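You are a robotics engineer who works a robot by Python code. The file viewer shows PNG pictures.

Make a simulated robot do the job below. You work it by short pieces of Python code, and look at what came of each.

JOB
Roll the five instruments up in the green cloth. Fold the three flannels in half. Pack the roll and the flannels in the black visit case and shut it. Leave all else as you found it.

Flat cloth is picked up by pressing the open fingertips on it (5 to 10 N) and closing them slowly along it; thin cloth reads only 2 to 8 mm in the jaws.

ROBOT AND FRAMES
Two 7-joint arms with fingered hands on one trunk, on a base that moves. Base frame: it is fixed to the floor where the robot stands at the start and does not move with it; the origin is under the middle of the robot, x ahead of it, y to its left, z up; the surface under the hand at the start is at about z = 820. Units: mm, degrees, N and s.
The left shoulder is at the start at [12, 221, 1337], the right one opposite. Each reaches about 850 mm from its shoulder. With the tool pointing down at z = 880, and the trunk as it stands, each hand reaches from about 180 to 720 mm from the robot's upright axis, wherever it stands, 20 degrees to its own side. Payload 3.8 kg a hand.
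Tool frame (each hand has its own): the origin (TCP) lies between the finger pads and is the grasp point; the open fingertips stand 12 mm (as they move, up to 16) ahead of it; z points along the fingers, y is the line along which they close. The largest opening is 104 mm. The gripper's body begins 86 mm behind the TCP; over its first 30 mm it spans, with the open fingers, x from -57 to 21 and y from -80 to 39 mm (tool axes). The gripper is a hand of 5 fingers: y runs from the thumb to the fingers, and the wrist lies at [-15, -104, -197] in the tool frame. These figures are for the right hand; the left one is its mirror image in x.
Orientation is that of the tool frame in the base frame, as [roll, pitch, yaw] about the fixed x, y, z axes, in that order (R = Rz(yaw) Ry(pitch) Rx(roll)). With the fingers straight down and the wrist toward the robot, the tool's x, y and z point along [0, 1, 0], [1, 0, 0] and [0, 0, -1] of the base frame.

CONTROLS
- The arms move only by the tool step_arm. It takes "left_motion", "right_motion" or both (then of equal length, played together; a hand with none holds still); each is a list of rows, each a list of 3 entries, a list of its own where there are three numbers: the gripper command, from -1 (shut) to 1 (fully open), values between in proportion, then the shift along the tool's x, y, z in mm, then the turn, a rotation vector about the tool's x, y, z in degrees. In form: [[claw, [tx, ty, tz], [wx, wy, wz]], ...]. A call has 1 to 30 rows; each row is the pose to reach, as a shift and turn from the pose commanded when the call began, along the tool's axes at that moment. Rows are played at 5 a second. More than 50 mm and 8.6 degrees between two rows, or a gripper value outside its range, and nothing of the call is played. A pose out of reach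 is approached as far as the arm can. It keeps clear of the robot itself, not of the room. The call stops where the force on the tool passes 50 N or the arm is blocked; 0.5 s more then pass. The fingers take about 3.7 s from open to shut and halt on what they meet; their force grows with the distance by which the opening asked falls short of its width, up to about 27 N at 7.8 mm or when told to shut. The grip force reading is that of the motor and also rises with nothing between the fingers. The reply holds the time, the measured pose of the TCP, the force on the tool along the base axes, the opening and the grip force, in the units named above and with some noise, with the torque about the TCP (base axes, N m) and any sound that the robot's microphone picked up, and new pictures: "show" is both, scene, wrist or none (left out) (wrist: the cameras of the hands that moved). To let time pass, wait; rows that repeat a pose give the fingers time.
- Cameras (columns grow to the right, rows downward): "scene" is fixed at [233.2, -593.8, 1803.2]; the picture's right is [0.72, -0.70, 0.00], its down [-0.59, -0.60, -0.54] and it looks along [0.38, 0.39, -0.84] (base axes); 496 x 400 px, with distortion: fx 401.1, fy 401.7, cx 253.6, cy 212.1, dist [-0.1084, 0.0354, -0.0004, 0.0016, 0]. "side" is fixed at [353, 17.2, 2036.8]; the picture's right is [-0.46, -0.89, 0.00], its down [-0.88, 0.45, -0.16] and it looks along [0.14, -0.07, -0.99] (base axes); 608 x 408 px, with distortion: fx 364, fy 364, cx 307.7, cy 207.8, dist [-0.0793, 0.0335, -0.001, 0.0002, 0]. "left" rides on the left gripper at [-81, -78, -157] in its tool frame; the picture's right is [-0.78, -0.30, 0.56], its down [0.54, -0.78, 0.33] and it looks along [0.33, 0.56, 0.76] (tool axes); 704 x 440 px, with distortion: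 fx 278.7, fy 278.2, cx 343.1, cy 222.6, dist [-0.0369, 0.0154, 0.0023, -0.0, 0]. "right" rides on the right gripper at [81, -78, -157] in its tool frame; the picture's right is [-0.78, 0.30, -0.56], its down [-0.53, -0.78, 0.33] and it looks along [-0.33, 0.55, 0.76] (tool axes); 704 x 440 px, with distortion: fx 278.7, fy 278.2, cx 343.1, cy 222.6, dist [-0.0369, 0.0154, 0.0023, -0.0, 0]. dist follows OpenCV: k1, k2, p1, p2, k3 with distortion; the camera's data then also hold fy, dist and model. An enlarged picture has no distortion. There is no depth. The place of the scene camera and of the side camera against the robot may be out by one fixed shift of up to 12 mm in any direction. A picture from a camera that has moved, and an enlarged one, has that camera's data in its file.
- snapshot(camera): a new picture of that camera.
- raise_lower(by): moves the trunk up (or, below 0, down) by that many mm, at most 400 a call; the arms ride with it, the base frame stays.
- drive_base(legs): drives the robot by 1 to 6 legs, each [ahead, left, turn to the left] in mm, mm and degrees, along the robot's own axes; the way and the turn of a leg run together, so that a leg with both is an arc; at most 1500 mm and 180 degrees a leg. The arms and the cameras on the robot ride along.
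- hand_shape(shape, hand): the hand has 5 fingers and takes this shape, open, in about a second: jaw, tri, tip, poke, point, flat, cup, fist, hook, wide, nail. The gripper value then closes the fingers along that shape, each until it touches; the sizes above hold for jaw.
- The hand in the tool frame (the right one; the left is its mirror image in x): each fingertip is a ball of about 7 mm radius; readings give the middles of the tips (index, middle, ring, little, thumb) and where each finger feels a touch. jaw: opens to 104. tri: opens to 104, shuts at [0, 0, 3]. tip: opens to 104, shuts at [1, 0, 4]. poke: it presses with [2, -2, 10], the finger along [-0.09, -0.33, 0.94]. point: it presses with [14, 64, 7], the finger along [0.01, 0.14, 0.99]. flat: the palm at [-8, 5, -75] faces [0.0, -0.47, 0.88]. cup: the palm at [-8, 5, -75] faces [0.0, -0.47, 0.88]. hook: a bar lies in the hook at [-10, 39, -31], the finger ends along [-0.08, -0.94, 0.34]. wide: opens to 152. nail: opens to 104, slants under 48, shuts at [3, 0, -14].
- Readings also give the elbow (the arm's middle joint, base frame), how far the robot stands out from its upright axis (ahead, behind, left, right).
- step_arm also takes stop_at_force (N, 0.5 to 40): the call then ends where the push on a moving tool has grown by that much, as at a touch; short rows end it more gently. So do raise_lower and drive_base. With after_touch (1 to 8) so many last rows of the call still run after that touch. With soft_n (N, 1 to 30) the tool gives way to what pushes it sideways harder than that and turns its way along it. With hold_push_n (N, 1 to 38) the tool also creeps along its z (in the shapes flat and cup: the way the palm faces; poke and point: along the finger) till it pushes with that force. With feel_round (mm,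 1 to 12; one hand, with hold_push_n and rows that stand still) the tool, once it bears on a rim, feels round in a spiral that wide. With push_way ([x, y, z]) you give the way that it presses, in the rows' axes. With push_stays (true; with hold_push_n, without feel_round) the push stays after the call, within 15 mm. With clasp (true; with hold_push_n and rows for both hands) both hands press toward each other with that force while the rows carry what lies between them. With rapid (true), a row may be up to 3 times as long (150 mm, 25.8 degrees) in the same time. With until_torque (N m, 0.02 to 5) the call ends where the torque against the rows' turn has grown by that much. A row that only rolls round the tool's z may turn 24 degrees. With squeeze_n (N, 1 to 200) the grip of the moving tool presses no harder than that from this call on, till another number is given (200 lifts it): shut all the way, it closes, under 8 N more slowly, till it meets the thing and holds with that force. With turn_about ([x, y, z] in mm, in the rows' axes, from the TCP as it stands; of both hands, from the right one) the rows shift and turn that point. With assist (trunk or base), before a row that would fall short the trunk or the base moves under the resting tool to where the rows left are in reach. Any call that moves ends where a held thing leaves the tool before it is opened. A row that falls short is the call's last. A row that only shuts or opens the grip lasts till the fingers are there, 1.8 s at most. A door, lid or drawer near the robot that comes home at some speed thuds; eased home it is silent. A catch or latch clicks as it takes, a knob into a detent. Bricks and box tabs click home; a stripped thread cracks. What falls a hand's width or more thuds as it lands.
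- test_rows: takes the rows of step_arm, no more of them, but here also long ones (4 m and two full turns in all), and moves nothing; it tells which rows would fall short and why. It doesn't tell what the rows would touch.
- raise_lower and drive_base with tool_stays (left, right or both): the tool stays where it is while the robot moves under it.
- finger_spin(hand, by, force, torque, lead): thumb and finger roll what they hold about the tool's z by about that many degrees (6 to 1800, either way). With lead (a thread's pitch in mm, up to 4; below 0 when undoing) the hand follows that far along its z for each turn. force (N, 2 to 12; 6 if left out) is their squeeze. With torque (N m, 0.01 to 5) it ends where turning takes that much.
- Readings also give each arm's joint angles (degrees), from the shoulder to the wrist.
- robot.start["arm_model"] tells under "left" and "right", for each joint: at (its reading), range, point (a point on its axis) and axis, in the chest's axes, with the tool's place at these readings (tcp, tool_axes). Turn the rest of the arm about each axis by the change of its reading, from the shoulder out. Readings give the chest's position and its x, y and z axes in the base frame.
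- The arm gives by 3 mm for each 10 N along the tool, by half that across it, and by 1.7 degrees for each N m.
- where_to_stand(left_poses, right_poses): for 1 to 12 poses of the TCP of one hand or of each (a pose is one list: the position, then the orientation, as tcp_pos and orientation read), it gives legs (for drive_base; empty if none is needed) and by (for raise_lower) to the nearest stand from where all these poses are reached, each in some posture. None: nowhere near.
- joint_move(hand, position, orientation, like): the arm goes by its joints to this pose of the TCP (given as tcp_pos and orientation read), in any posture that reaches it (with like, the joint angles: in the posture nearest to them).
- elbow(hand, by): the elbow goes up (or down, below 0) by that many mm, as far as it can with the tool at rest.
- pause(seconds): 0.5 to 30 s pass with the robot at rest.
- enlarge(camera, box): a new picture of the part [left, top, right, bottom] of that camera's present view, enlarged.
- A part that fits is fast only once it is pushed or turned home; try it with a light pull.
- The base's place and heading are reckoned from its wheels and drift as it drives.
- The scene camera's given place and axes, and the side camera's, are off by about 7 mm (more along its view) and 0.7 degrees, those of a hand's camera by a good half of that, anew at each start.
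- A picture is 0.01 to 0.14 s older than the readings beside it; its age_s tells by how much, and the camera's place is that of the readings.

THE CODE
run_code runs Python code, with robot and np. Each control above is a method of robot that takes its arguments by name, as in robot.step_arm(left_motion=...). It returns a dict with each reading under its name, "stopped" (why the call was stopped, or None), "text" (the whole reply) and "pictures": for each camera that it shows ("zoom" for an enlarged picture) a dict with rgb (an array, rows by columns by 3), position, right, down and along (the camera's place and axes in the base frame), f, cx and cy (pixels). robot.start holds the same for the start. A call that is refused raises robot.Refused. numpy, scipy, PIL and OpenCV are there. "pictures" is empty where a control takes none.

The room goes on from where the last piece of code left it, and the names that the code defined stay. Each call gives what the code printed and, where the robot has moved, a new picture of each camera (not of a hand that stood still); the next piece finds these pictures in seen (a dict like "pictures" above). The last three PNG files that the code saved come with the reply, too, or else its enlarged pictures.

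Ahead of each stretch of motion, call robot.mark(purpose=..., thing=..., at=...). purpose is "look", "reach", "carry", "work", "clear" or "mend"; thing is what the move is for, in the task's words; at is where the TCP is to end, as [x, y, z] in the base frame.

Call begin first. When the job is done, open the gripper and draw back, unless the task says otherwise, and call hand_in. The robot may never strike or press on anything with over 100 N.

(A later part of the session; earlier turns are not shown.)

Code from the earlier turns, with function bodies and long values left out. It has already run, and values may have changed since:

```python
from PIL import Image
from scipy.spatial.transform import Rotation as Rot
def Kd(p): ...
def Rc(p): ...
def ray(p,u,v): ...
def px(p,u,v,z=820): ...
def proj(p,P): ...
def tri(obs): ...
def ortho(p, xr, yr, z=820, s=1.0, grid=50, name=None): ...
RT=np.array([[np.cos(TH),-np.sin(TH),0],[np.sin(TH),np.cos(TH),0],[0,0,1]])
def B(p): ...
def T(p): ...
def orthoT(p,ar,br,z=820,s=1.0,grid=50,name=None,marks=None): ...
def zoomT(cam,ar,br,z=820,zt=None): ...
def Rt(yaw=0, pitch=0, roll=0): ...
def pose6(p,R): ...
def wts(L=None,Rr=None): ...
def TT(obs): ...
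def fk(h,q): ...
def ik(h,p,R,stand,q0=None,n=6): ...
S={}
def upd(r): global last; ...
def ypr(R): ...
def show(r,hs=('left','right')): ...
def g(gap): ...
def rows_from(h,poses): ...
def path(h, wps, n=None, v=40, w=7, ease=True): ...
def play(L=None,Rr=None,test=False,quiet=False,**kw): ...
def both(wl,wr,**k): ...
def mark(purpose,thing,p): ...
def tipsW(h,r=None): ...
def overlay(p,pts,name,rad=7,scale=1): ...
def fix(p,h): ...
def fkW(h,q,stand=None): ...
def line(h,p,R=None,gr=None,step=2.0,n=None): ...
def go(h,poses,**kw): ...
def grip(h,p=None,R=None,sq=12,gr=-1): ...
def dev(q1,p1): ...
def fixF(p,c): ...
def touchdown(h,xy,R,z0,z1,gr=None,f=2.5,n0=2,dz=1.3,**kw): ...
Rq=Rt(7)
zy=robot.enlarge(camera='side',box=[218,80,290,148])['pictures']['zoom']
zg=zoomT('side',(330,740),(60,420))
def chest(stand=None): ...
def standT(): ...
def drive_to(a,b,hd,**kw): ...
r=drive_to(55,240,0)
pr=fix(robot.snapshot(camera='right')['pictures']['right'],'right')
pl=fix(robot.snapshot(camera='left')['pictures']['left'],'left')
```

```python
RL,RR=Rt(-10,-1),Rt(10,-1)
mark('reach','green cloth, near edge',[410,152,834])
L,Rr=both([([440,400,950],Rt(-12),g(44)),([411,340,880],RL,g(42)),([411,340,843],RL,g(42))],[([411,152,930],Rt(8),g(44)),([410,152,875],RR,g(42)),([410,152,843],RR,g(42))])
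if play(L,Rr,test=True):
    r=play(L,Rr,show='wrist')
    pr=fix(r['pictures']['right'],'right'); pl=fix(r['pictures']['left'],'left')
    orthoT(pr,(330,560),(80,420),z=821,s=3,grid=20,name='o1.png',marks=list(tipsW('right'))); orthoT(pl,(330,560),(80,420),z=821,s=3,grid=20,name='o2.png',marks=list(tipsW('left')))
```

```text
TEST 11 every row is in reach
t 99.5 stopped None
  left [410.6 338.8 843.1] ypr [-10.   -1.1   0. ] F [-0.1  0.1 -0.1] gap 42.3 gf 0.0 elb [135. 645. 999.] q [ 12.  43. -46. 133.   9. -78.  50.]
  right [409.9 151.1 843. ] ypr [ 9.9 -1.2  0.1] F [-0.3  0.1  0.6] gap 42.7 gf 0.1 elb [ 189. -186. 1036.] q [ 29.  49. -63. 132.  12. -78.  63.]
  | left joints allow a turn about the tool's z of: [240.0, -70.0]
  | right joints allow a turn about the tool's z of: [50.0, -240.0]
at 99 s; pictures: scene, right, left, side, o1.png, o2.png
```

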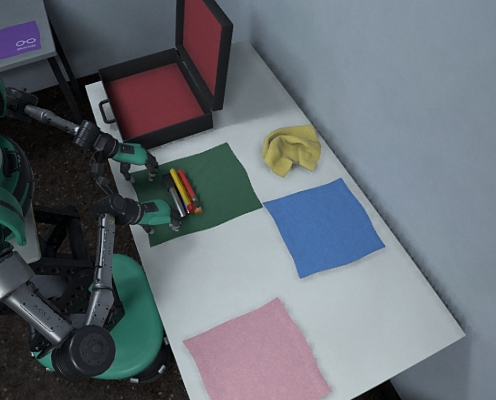

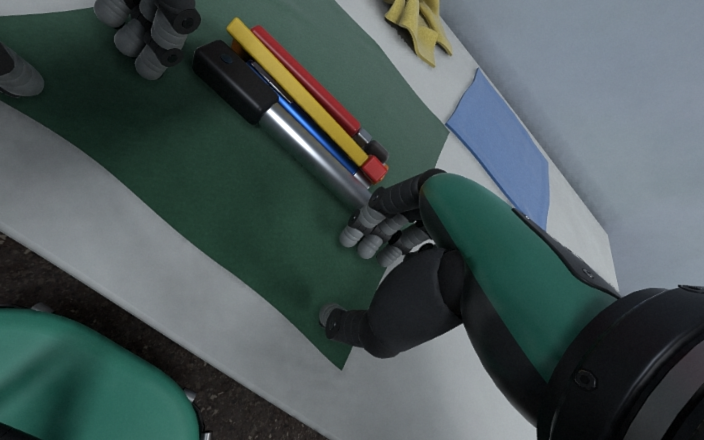

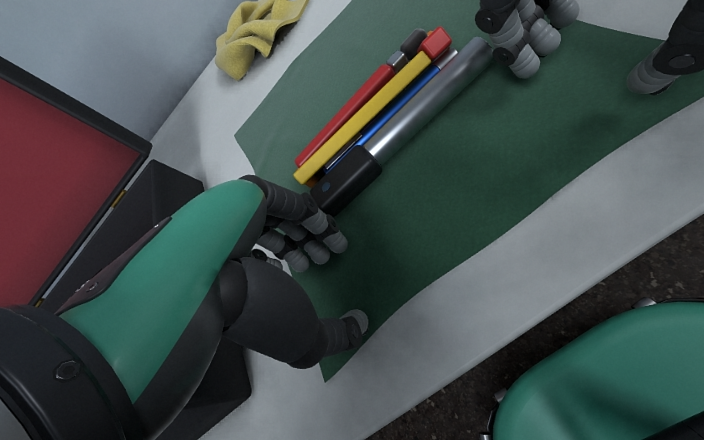

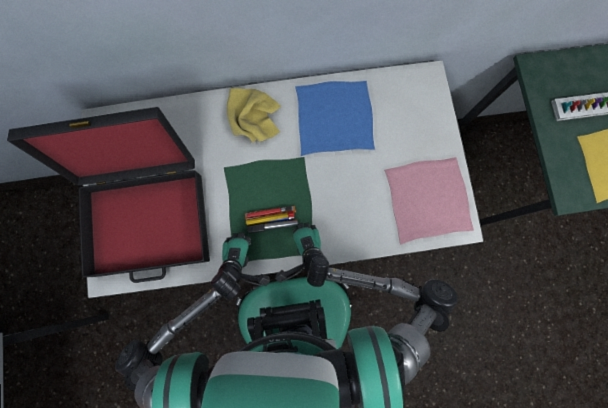

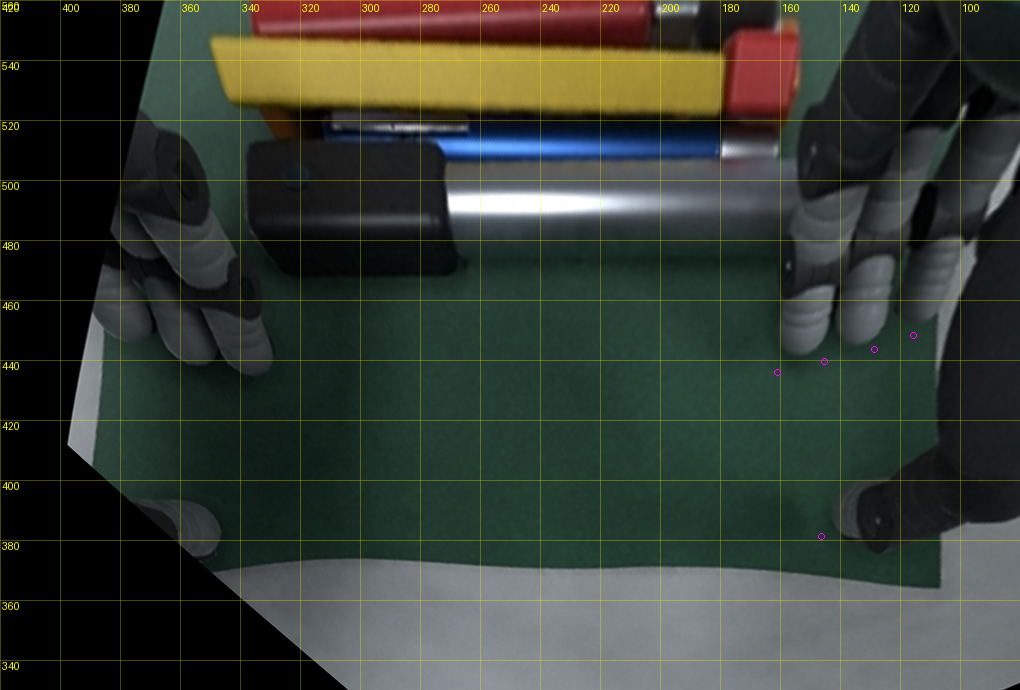

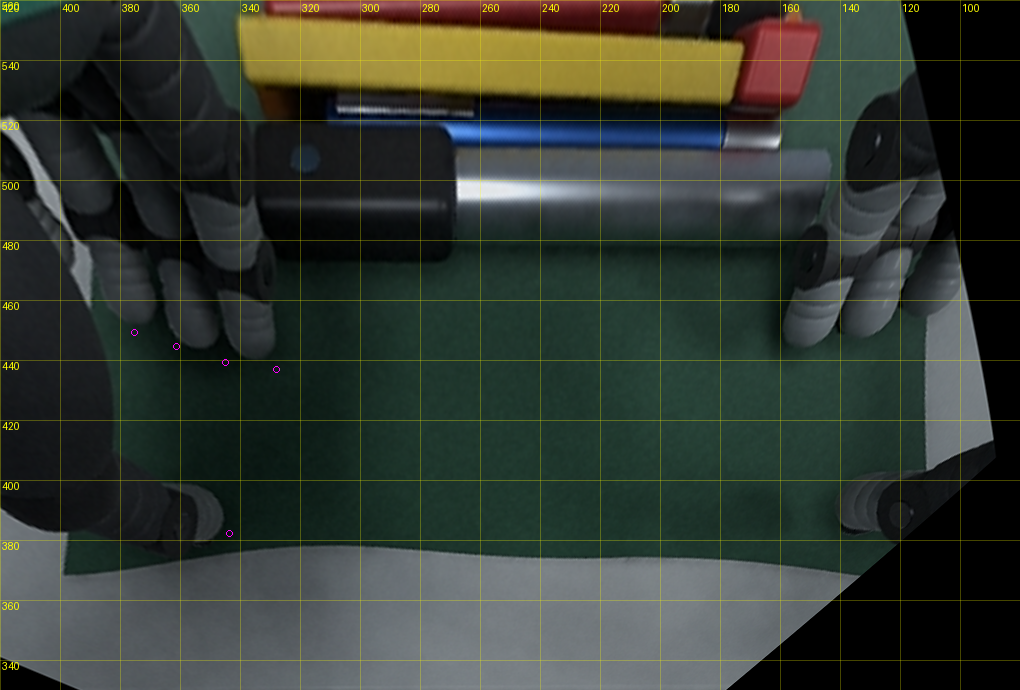

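```python
def pinch(hs,gap0,F=6,shift=0.5,nstill=4,nclose=9,sq=200):
    d={}
    for h in hs:
        p,R=S[h]; y=R[:,1].copy(); y[2]=0; y/=np.linalg.norm(y)
        rows=[(p,R,g(gap0))]*nstill
        for k in range(1,nclose+1):
            rows.append((p+y*shift*gap0*k/nclose,R,g(gap0*(1-k/nclose))))
        rows+=[rows[-1]]*4
        d[h]=rows
    r=play(d.get('left'),d.get('right'),hold_push_n=F,squeeze_n=sq,show='wrist')
    for h in hs: print(h,r[h+'_fingertips'])
    return r
play(line('left',[412,340,835.5],RL,n=3),line('right',[408,152,835.5],RR,n=3))
r=pinch(['left','right'],42)
z=zoomT('scene',(350,560),(90,410),zt=880)
```

```text
t 100.5 stopped None
  left [412.6 340.  835.3] ypr [-10.   -1.   -0.1] F [-0.2 -0.2 -0.3] gap 42.3 gf 0.1 elb [133. 644. 999.] q [ 12.  43. -46. 131.   8. -77.  50.]
  right [408.  152.2 835.2] ypr [ 9.9 -0.8 -0.2] F [-0.5  0.2  0.3] gap 42.7 gf 0.1 elb [ 185. -185. 1033.] q [ 28.  49. -64. 132.  10. -77.  64.]
  | left joints allow a turn about the tool's z of: [240.0, -70.0]
  | right joints allow a turn about the tool's z of: [50.0, -240.0]
t 104.4 stopped None
  left [433.6 336.7 830.9] ypr [-10.   -0.9  -0. ] F [ 0.2 -0.8  2.8] gap 0.0 gf 27.1 elb [145. 634. 993.] q [ 14.  41. -46. 127.   9. -76.  48.]
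  right [428.8 156.4 831.6] ypr [10.  -0.6 -0.1] F [-0.5 -0.9  6.1] gap 0.0 gf 27.0 elb [ 195. -175. 1029.] q [ 30.  47. -63. 128.  11. -76.  62.]
  | left joints allow a turn about the tool's z of: [230.0, -80.0]
  | right joints allow a turn about the tool's z of: [80.0, -240.0]
left [[-6.3, 2.5, 4.5], [9.5, 1.7, 4.5], [27.7, 0.3, -0.5], [43.0, 1.5, -12.3], [0.9, 1.6, 2.3]]
right [[4.4, 5.4, 5.7], [-12.1, 3.3, 3.9], [-27.8, -0.2, -0.1], [-43.3, 2.3, -12.2], [-2.1, -0.4, 2.9]]
at 105 s; pictures: scene, right, left, side, 155_zoom.png
```

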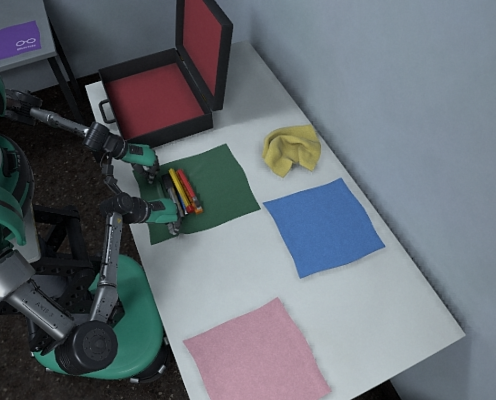

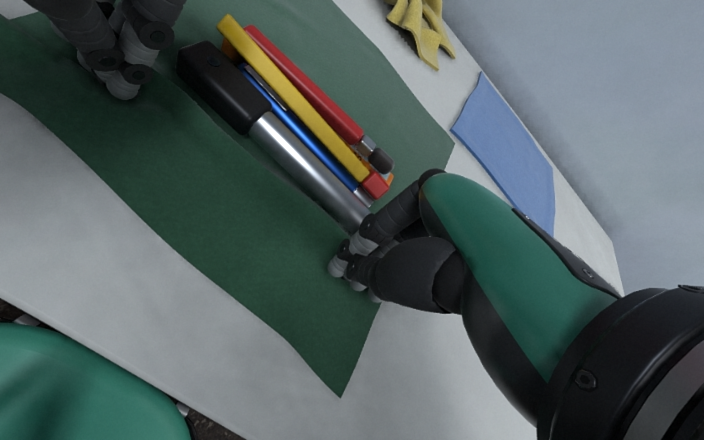

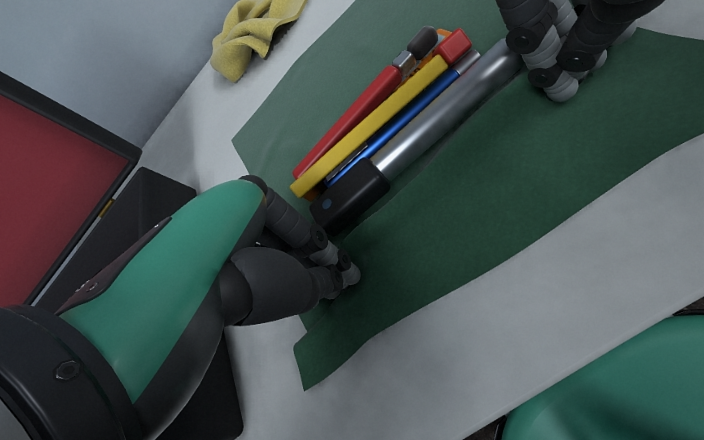

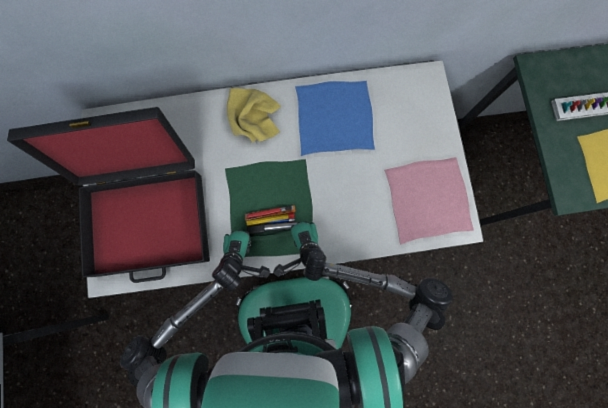

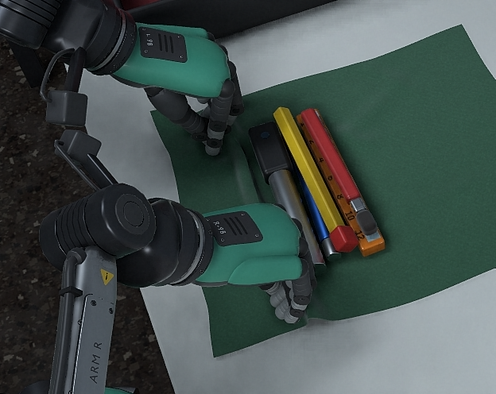

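```python
print(last['text'])
a1=robot.enlarge(camera='right',box=[50,20,200,130])['pictures']['zoom']
a2=robot.enlarge(camera='left',box=[490,20,650,130])['pictures']['zoom']
a3=robot.enlarge(camera='left',box=[270,210,430,400])['pictures']['zoom']
for i,a in enumerate([a1,a2,a3]):
    Image.fromarray(np.clip((a['rgb']/255.)**0.6*300,0,255).astype(np.uint8)).save(f'o{i+1}.png')
```

```text
t: 104.4
left_tcp_pos: [519.6, 177.2, 830.9]
left_orientation: [-179.1, 0.0, 61.0]
left_contact_force: [-0.1, -0.8, 2.8]
left_mean force: [-0.72, 0.32, 5.48]
left_torque: [0.01, -0.05, 0.01]
left_finger_gap: 0.0
left_finger_force: 27.1
left_shape: jaw
left_fingertips: [[-6.3, 2.5, 4.5], [9.5, 1.7, 4.5], [27.7, 0.3, -0.5], [43.0, 1.5, -12.3], [0.9, 1.6, 2.3]]
left_joint angles: [14.5, 40.6, -46.2, 127.1, 9.3, -75.8, 48.1]
left_elbow: [343.9, 551.9, 993.0]
right_tcp_pos: [456.4, 8.3, 831.6]
right_orientation: [-179.4, 0.1, 81.0]
right_contact_force: [-0.8, -0.7, 6.1]
right_mean force: [-0.23, 0.28, 7.27]
right_torque: [-0.01, -0.09, -0.01]
right_finger_gap: 0.0
right_finger_force: 27.0
right_shape: jaw
right_fingertips: [[4.4, 5.4, 5.7], [-12.1, 3.3, 3.9], [-27.8, -0.2, -0.1], [-43.3, 2.3, -12.2], [-2.1, -0.4, 2.9]]
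right_joint angles: [29.5, 46.6, -63.1, 127.6, 11.4, -75.6, 62.0]
right_elbow: [127.1, -229.2, 1029.0]
left joints allow a turn about the tool's z of: [230.0, -80.0]
right joints allow a turn about the tool's z of: [80.0, -240.0]
trunk travel left (down, up): [-295.0, 161.0]
robot x, y, heading: [129.3, 206.9, -18.8]
stands out: [420.0, 380.0, 470.0, 480.0]
chest position: [119.4, 211.5, 1223.8]
chest axes: [[0.9455, -0.3183, -0.0691], [0.3191, 0.9477, -0.0002], [0.0655, -0.0218, 0.9976]]
at 108 s; pictures: o1.png, o2.png, o3.png
```

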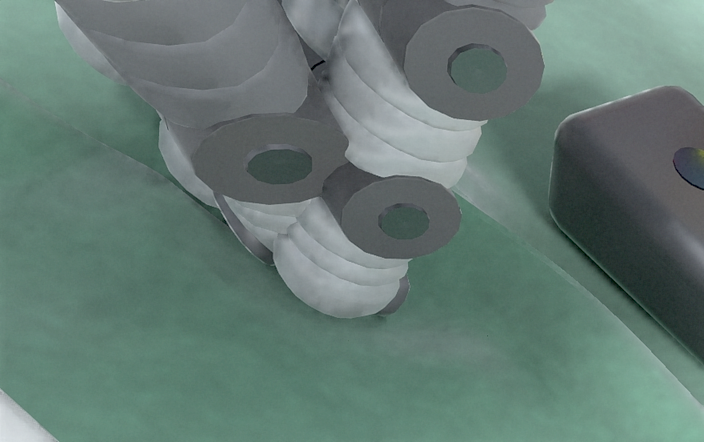

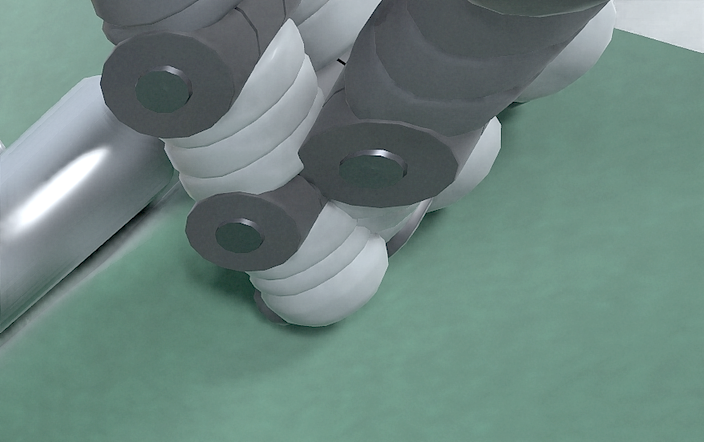

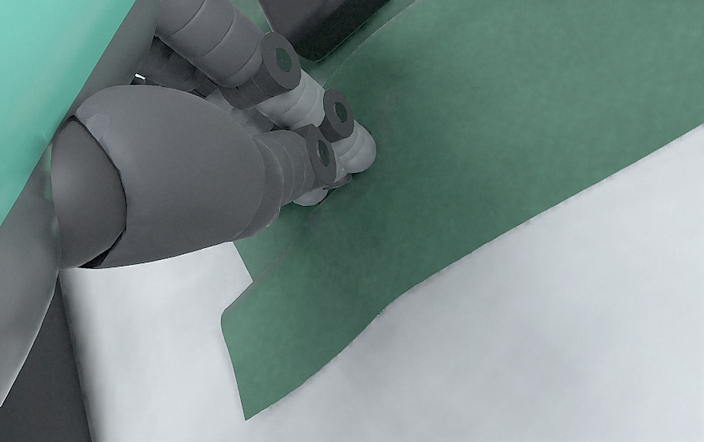

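```python
pr=fix(seen['right'],'right'); pl=fix(seen['left'],'left')
def bright(name,gam=0.65):
    a=np.array(Image.open(name))/255.; Image.fromarray(np.clip(a**gam*270,0,255).astype(np.uint8)).save(name)
orthoT(pr,(330,560),(80,420),z=821,s=3,grid=20,name='o1.png',marks=list(tipsW('right'))); orthoT(pl,(330,560),(80,420),z=821,s=3,grid=20,name='o2.png',marks=list(tipsW('left')))
zg=zoomT('side',(330,740),(60,420)); orthoT(fixF(zg,'side'),(330,740),(60,420),z=821,s=2.5,grid=50,name='o3.png')
for n in ('o1.png','o2.png','o3.png'): bright(n)
```

```text
at 110 s; pictures: o1.png, o2.png, o3.png
```

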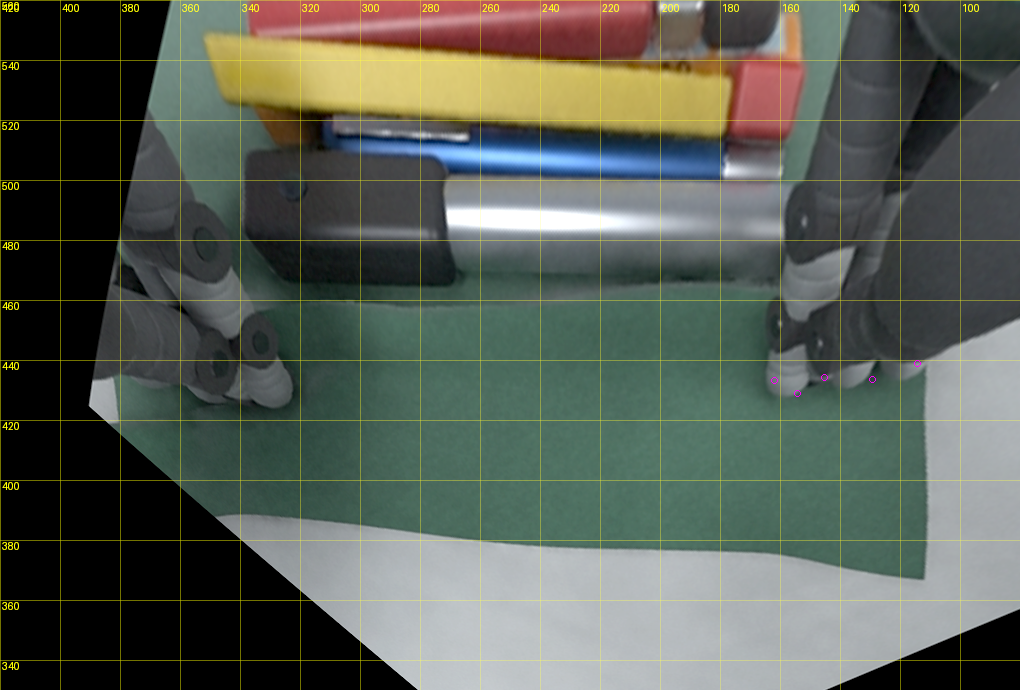

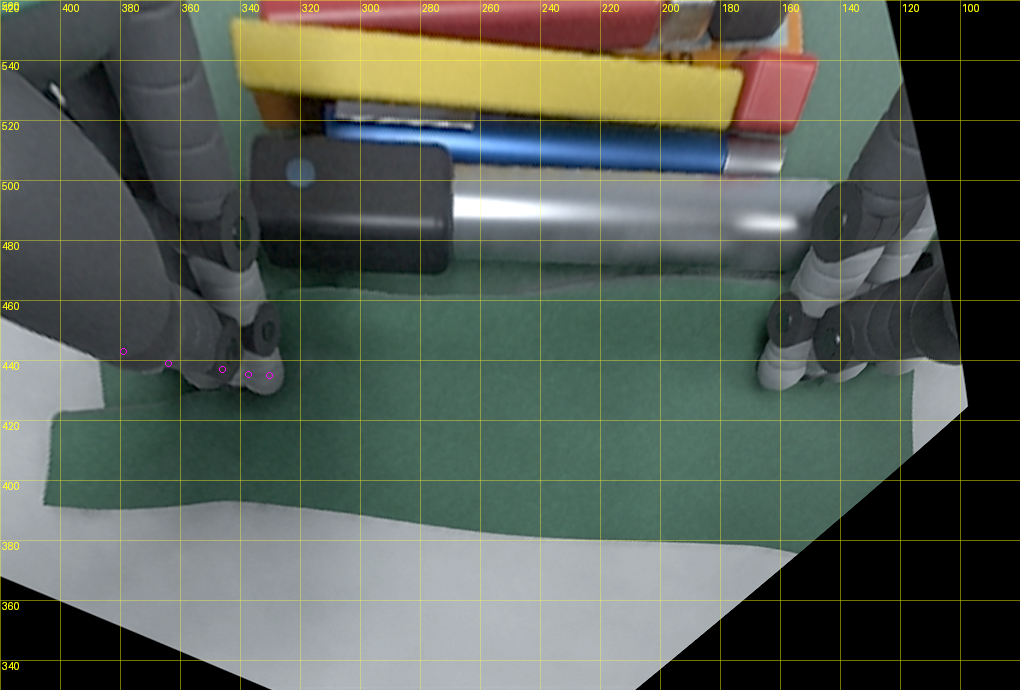

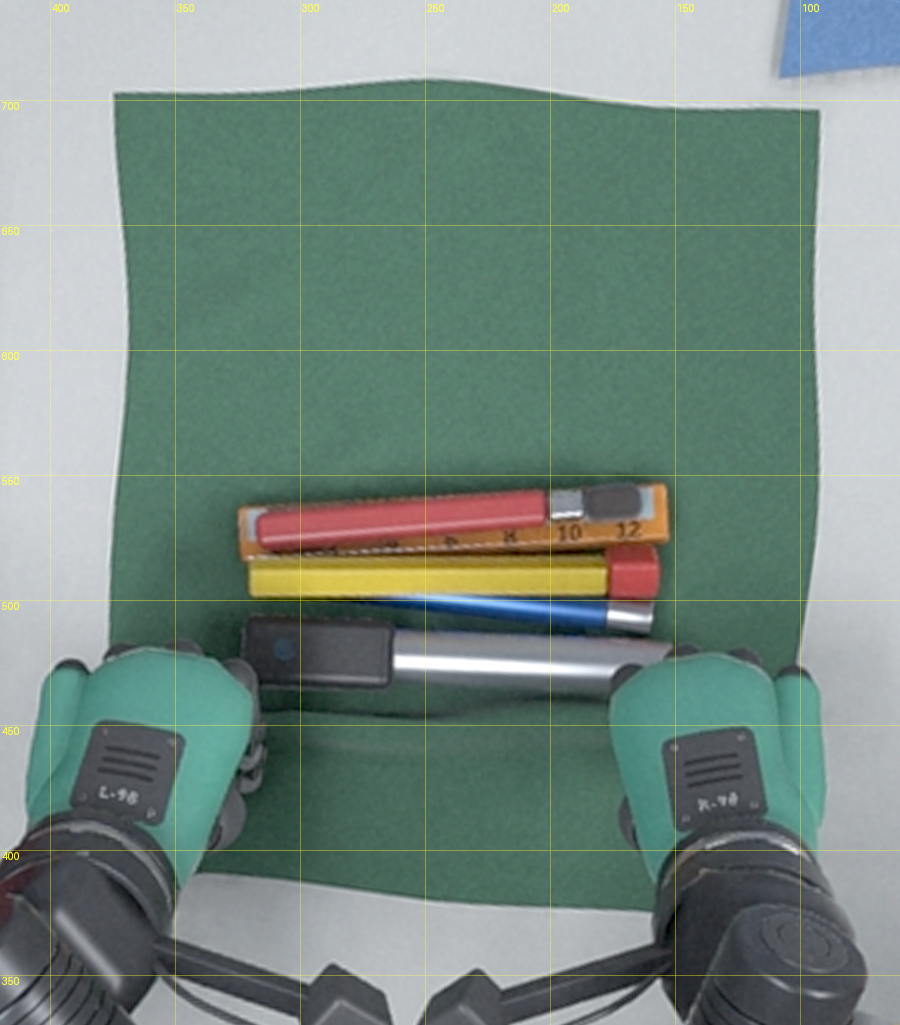

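```python
mark('mend','green cloth, near edge',[398,152,834])
RL,RR=Rt(-10,0),Rt(10,0)
L,Rr=both([([432,337,846],RL,g(4)),([420,339,850],RL,g(30)),([402,341,846],RL,g(54))],[([428,156,846],RR,g(4)),([416,154,850],RR,g(30)),([398,152,846],RR,g(54))],v=8)
r=play(L,Rr,show='wrist')
def look2(ar,br,z=821,s=3,gam=0.7,r=None):
    for i,h in enumerate(('right','left')):
        p=fix(robot.snapshot(camera=h)['pictures'][h],h); orthoT(p,ar,br,z=z,s=s,grid=20,name=f'o{i+1}.png',marks=list(tipsW(h))); bright(f'o{i+1}.png',gam)
look2((330,560),(80,420))
a1=robot.enlarge(camera='right',box=[0,0,200,130])['pictures']['zoom']; Image.fromarray(a1['rgb']).save('o3.png'); bright('o3.png')
```

```text
t 112.4 stopped None
  left [401.5 340.9 843.6] ypr [-10.    0.1  -0.2] F [-0.3 -0.  -0.1] gap 45.4 gf 0.0 elb [ 125.  650. 1001.] q [ 10.  44. -46. 135.   6. -77.  51.]
  right [397.7 151.1 842.7] ypr [ 9.9 -0.1 -0. ] F [-0.3  0.1  0.4] gap 42.8 gf 0.1 elb [ 179. -188. 1034.] q [ 26.  50. -63. 135.   8. -78.  64.]
  | left joints allow a turn about the tool's z of: [250.0, -70.0]
  | right joints allow a turn about the tool's z of: [50.0, -250.0]
at 113 s; pictures: scene, right, left, side, o1.png, o2.png, o3.png
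```

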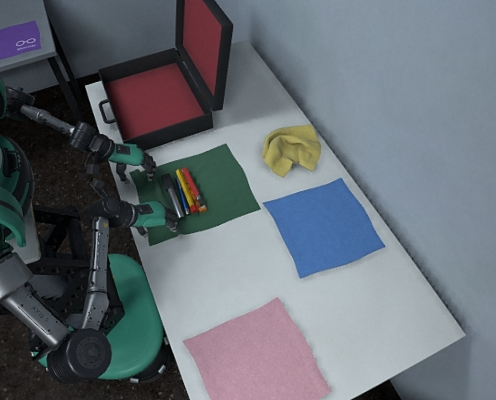

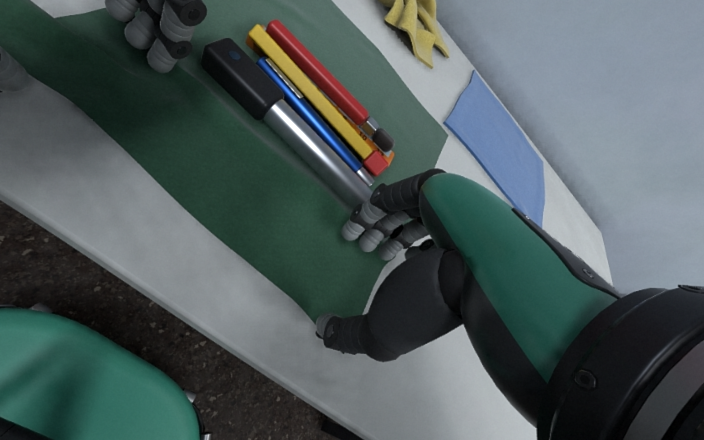

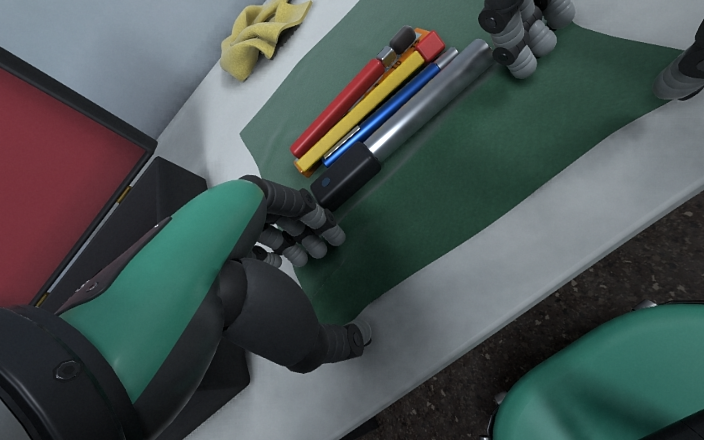

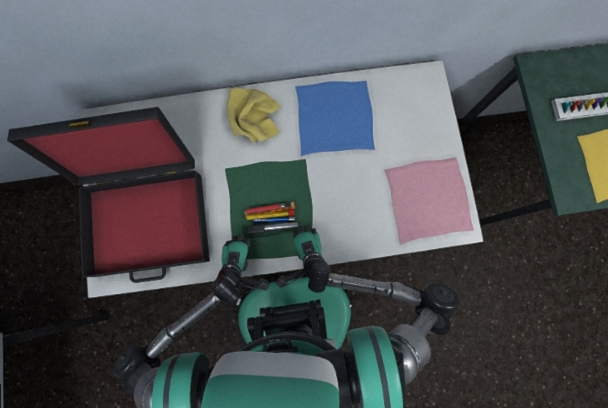

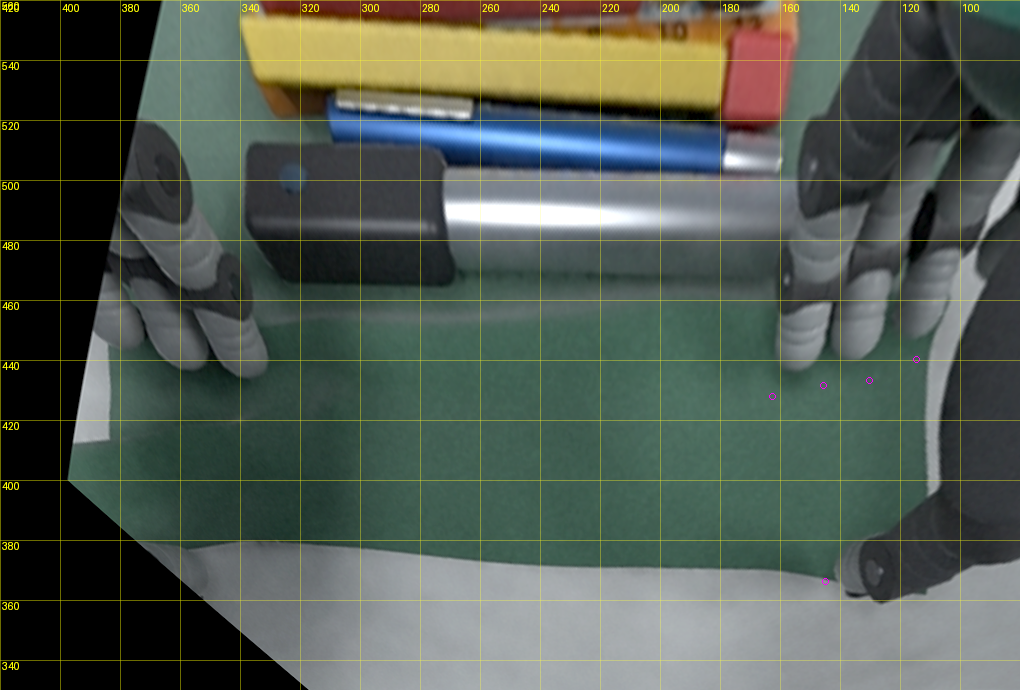

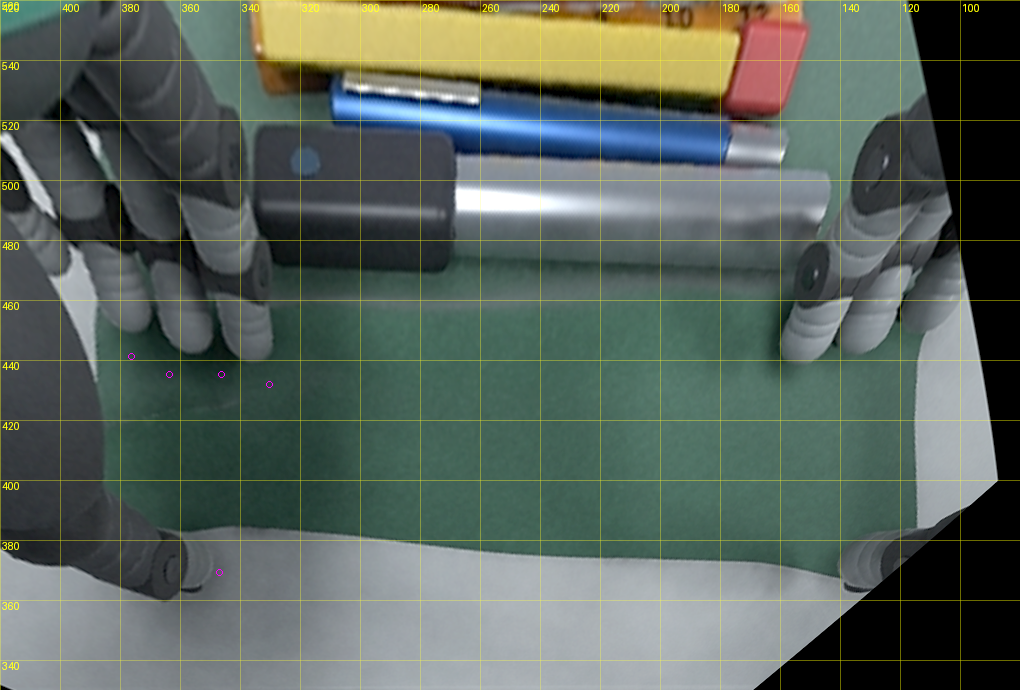

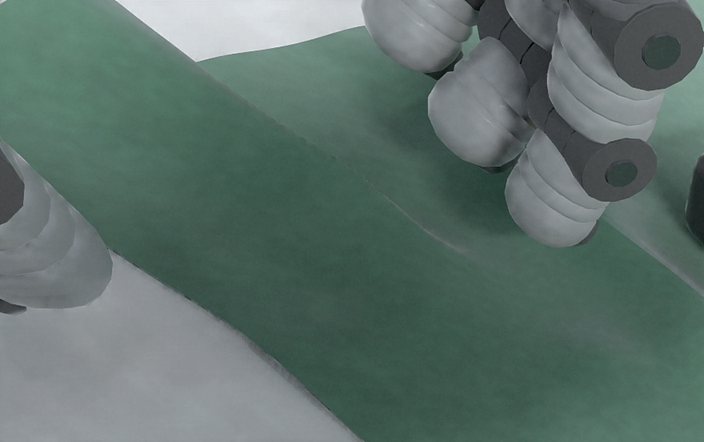

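```python
def tq(h,r=None):
    r=r or last; return (S[h][1].T@T(r[h+'_torque'])).round(3)
RL,RR=Rt(-10,1),Rt(10,1)
r=play(line('left',[398,341,836],RL,g(50),n=3),line('right',[390,152,836],RR,g(50),n=3))
tq0={h:tq(h) for h in S}; print(tq0)
r=play([(S['left'][0],RL,g(50))]*5,[(S['right'][0],RR,g(50))]*5,hold_push_n=8)
print({h:(tq(h),r[h+'_mean force'],r[h+'_fingertips']) for h in S})
zg=zoomT('side',(330,740),(60,420)); orthoT(fixF(zg,'side'),(330,740),(60,420),z=821,s=2.5,grid=50,name='o3.png'); bright('o3.png')
```

```text
t 114.0 stopped None
  left [397.7 340.5 836.3] ypr [-10.1   0.7   0.2] F [-0.5  0.2  0.2] gap 50.1 gf 0.1 elb [ 120.  650. 1001.] q [  9.  45. -47. 134.   4. -76.  52.]
  right [389.9 151.9 836.9] ypr [10.4  0.6  0.1] F [-0.4  0.1  0.5] gap 49.1 gf 0.2 elb [ 173. -191. 1034.] q [ 25.  51. -64. 135.   6. -77.  65.]
  | left joints allow a turn about the tool's z of: [250.0, -70.0]
  | right joints allow a turn about the tool's z of: [50.0, -250.0]
{'left': array([-0.058, -0.002, -0.   ]), 'right': array([-0.023, -0.017,  0.01 ])}
t 115.5 stopped None
  left [398.3 340.2 830.6] ypr [-10.1   0.9   0. ] F [-0.1  0.7  9. ] gap 50.4 gf 0.1 elb [ 118.  650. 1001.] q [  8.  45. -47. 134.   3. -74.  52.]
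  right [390.3 152.7 831.8] ypr [10.   1.2  0.1] F [-0.5 -0.8  7.7] gap 49.6 gf 0.0 elb [ 171. -190. 1032.] q [ 24.  50. -65. 134.   4. -76.  66.]
  | left_touch: [-, -, -, -, [-3.1, -37.4, 10.3]]
  | right_touch: [-, -, -, -, [2.9, -37.8, 13.0]]
  | left joints allow a turn about the tool's z of: [250.0, -80.0]
  | right joints allow a turn about the tool's z of: [70.0, -250.0]
{'left': (array([ 0.317, -0.028,  0.03 ]), [0.13, 0.33, 6.84], [[-5.4, 31.8, 4.1], [11.2, 32.3, 3.6], [28.4, 34.0, 0.1], [42.0, 33.1, -12.3], [1.2, -32.6, 2.8]]), 'right': (array([ 0.23 , -0.016, -0.02 ]), [-0.37, -0.12, 6.88], [[6.1, 31.8, 3.6], [-11.3, 32.5, 3.5], [-26.8, 32.3, -0.6], [-43.5, 35.6, -11.1], [-1.1, -33.0, 2.9]])}
at 116 s; pictures: scene, right, left, side, o3.png
```

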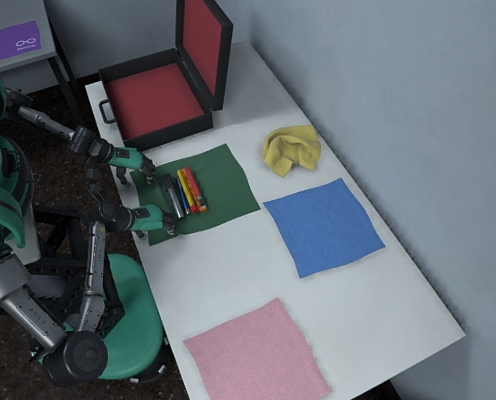

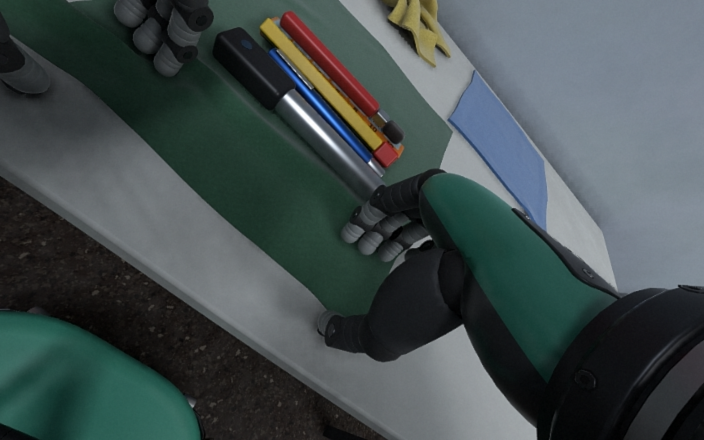

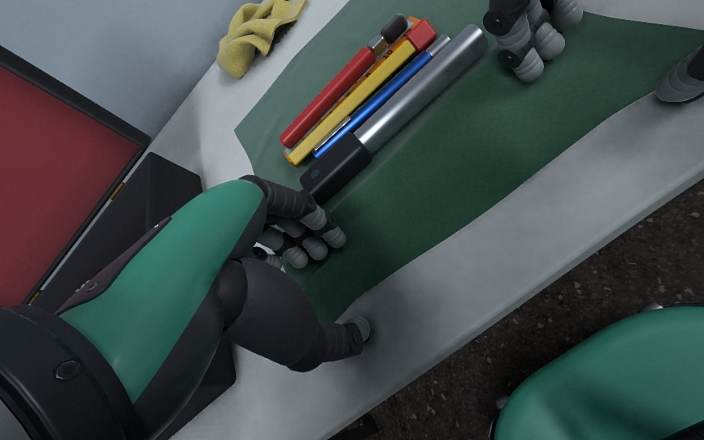

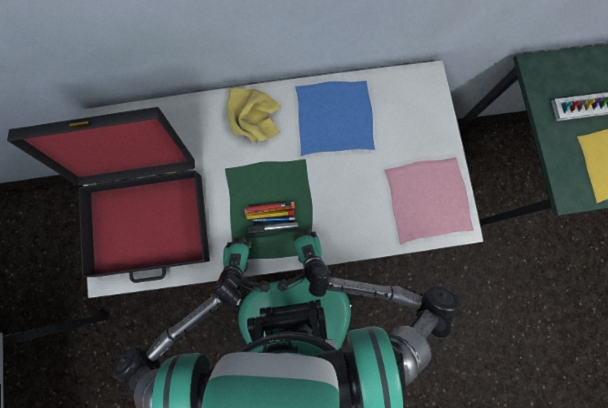

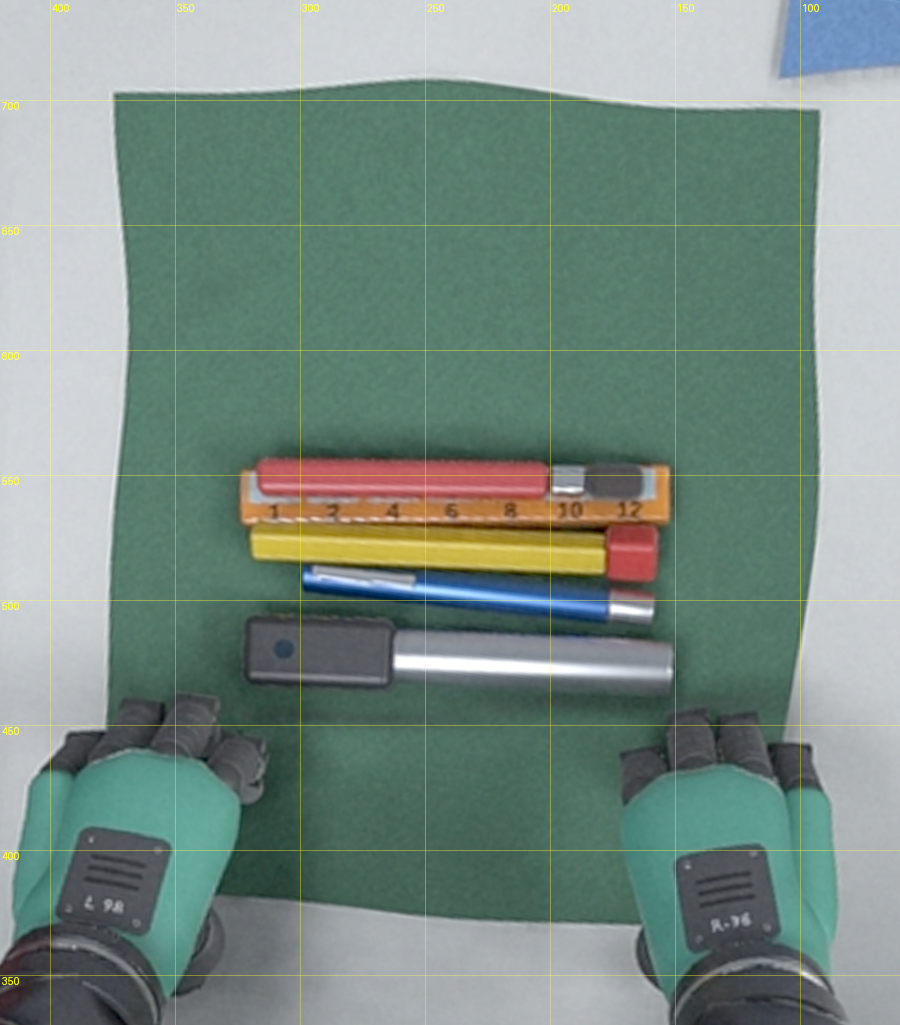

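```python
pit={'left':-1.0,'right':-0.7}
def Rh(h,pitch=None): return Rt(-10 if h=='left' else 10,pit[h] if pitch is None else pitch)
r=play([(S['left'][0],Rh('left'),g(50))]*5,[(S['right'][0],Rh('right'),g(50))]*5,hold_push_n=8)
print({h:(tq(h)-tq0[h],r[h+'_mean force']) for h in S})
```

```text
t 117.1 stopped None
  left [398.4 340.4 830.7] ypr [-9.6  0.1 -0.2] F [0.5 0.7 7.7] gap 50.5 gf 0.0 elb [119. 648. 999.] q [  8.  44. -46. 133.   4. -75.  52.]
  right [391.  152.5 831.2] ypr [10.1 -0.   0. ] F [-0.7 -0.2  8. ] gap 50.0 gf 0.0 elb [ 174. -188. 1031.] q [ 25.  50. -64. 134.   6. -77.  65.]
  | right_touch: [[10.2, 34.7, 11.9], -, -, -, -]
  | left joints allow a turn about the tool's z of: [250.0, -70.0]
  | right joints allow a turn about the tool's z of: [50.0, -250.0]
{'left': (array([-0.237,  0.004, -0.009]), [0.62, 0.44, 7.3]), 'right': (array([-0.237,  0.037,  0.01 ]), [-0.61, 0.02, 7.32])}
at 117 s; pictures: scene, side
```

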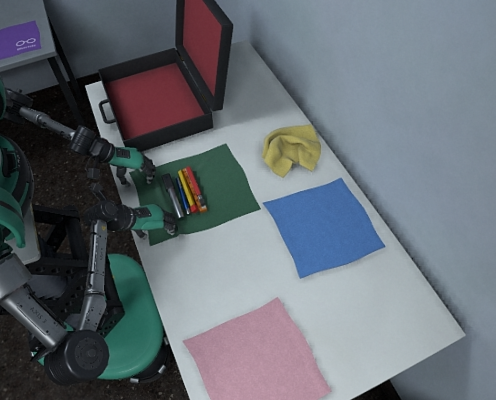

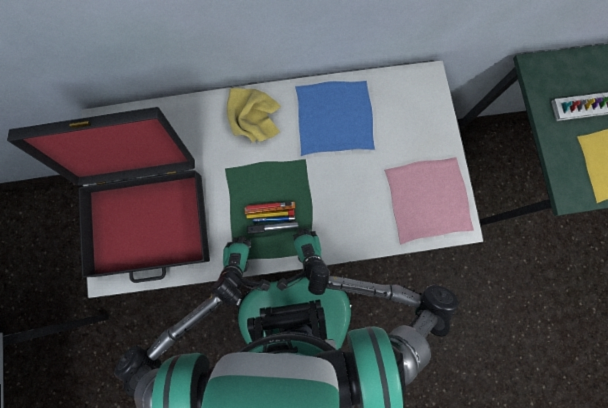

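```python
def dpitch(R,d): return R@Rot.from_euler('x',-d,degrees=True).as_matrix()
def pinch(hs,gap0,F=8,shift=0.5,nstill=3,nclose=12,sq=200,dp=None,gap1=0,nend=4):
    d={}
    for h in hs:
        p,R=S[h]; y=R[:,1].copy(); y[2]=0; y/=np.linalg.norm(y)
        if dp: R=dpitch(R,dp[h])
        rows=[(p,R,g(gap0))]*nstill
        for k in range(1,nclose+1):
            c=(gap0-gap1)*k/nclose
            rows.append((p+y*shift*c,R,g(gap0-c)))
        rows+=[rows[-1]]*nend
        d[h]=rows
    r=play(d.get('left'),d.get('right'),hold_push_n=F,squeeze_n=sq,show='wrist')
    for h in hs: print(h,r[h+'_fingertips'],tq(h))
    return r
r=pinch(['left','right'],50,F=9,shift=0.4,dp={'left':0.85,'right':1.0},nclose=14)
a1=robot.enlarge(camera='right',box=[0,0,240,160])['pictures']['zoom']; a2=robot.enlarge(camera='left',box=[464,0,704,160])['pictures']['zoom']
for i,a in enumerate([a1,a2]): Image.fromarray(a['rgb']).save(f'o{i+1}.png'); bright(f'o{i+1}.png')
```

```text
t 122.1 stopped None
  left [417.6 336.7 830.1] ypr [-9.6  0.4 -0.2] F [-0.7 -0.9  6.7] gap 0.0 gf 27.0 elb [131. 639. 994.] q [ 11.  42. -46. 130.   6. -75.  50.]
  right [409.7 157.8 830.8] ypr [10.2  0.8  0.1] F [-1.7  2.3  9.9] gap 4.2 gf 26.6 elb [ 181. -181. 1027.] q [ 26.  48. -63. 131.   7. -76.  64.]
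  | right_touch: [[5.8, 11.8, 11.5], -, -, -, -]
  | left joints allow a turn about the tool's z of: [240.0, -80.0]
  | right joints allow a turn about the tool's z of: [70.0, -250.0]
left [[-7.2, 2.3, 3.7], [11.3, -0.9, 3.2], [28.0, -0.3, -0.7], [42.7, 1.4, -12.4], [2.2, 0.8, 2.6]] [ 0.007 -0.05   0.03 ]
right [[2.4, 10.8, 4.2], [-10.9, 8.4, 3.3], [-27.1, 5.4, 0.3], [-42.3, 7.2, -12.4], [-1.6, -1.2, -1.2]] [-0.11   0.007 -0.03 ]
at 123 s; pictures: scene, right, left, side, o1.png, o2.png
```

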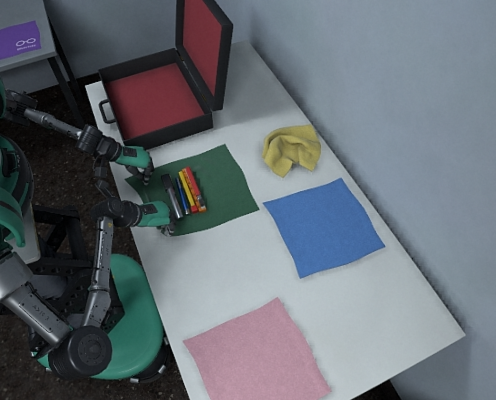

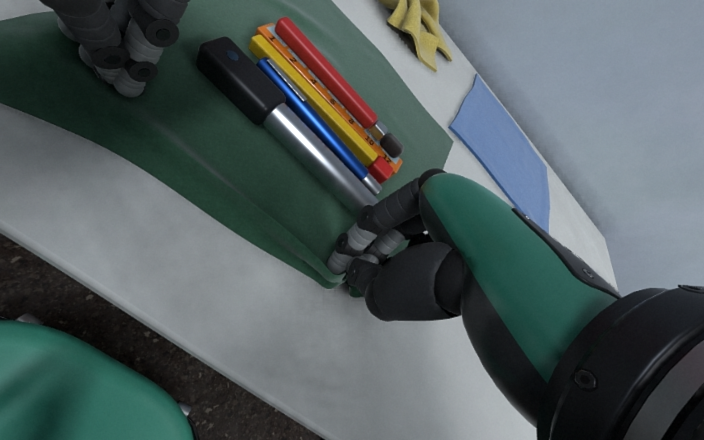

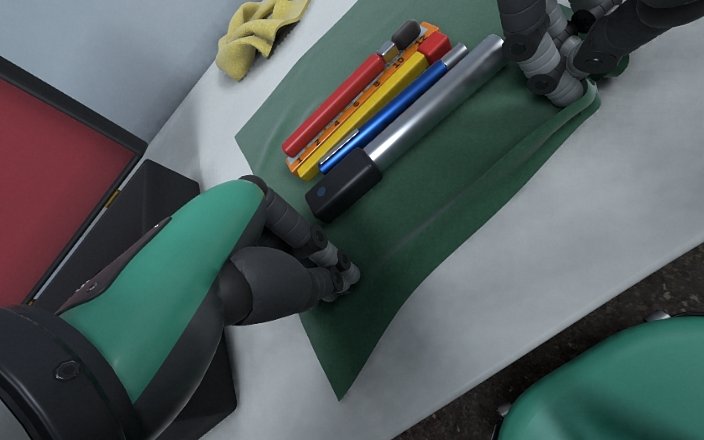

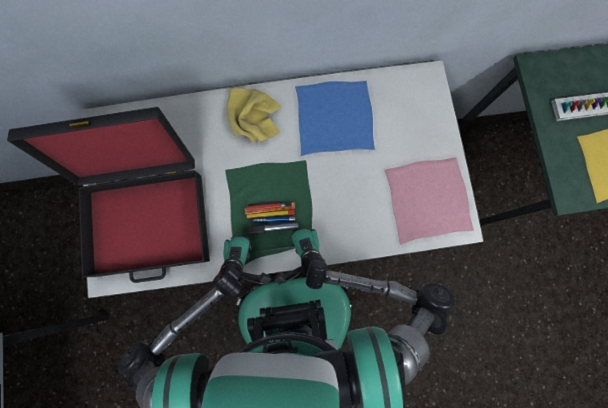

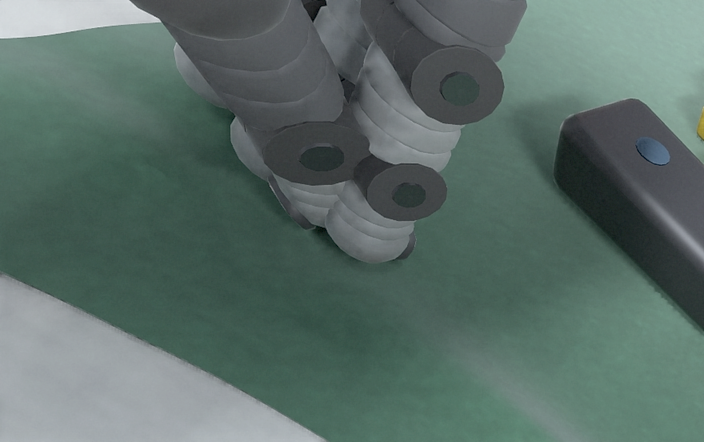

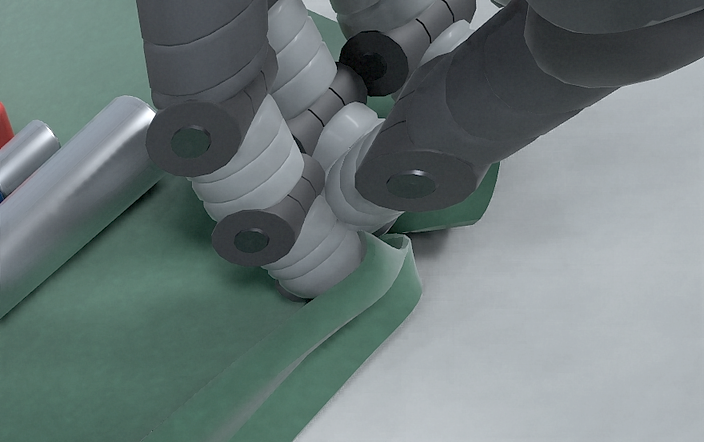

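```python
a1=robot.enlarge(camera='right',box=[290,215,420,330])['pictures']['zoom']; a2=robot.enlarge(camera='scene',box=[130,190,200,255])['pictures']['zoom']
for i,a in enumerate([a1,a2]): Image.fromarray(a['rgb']).save(f'o{i+1}.png'); bright(f'o{i+1}.png')
pl=fix(seen['left'],'left'); orthoT(pl,(330,580),(80,420),z=821,s=3,grid=20,name='o3.png',marks=list(tipsW('left'))); bright('o3.png')
```

```text
at 123 s; pictures: o1.png, o2.png, o3.png
```

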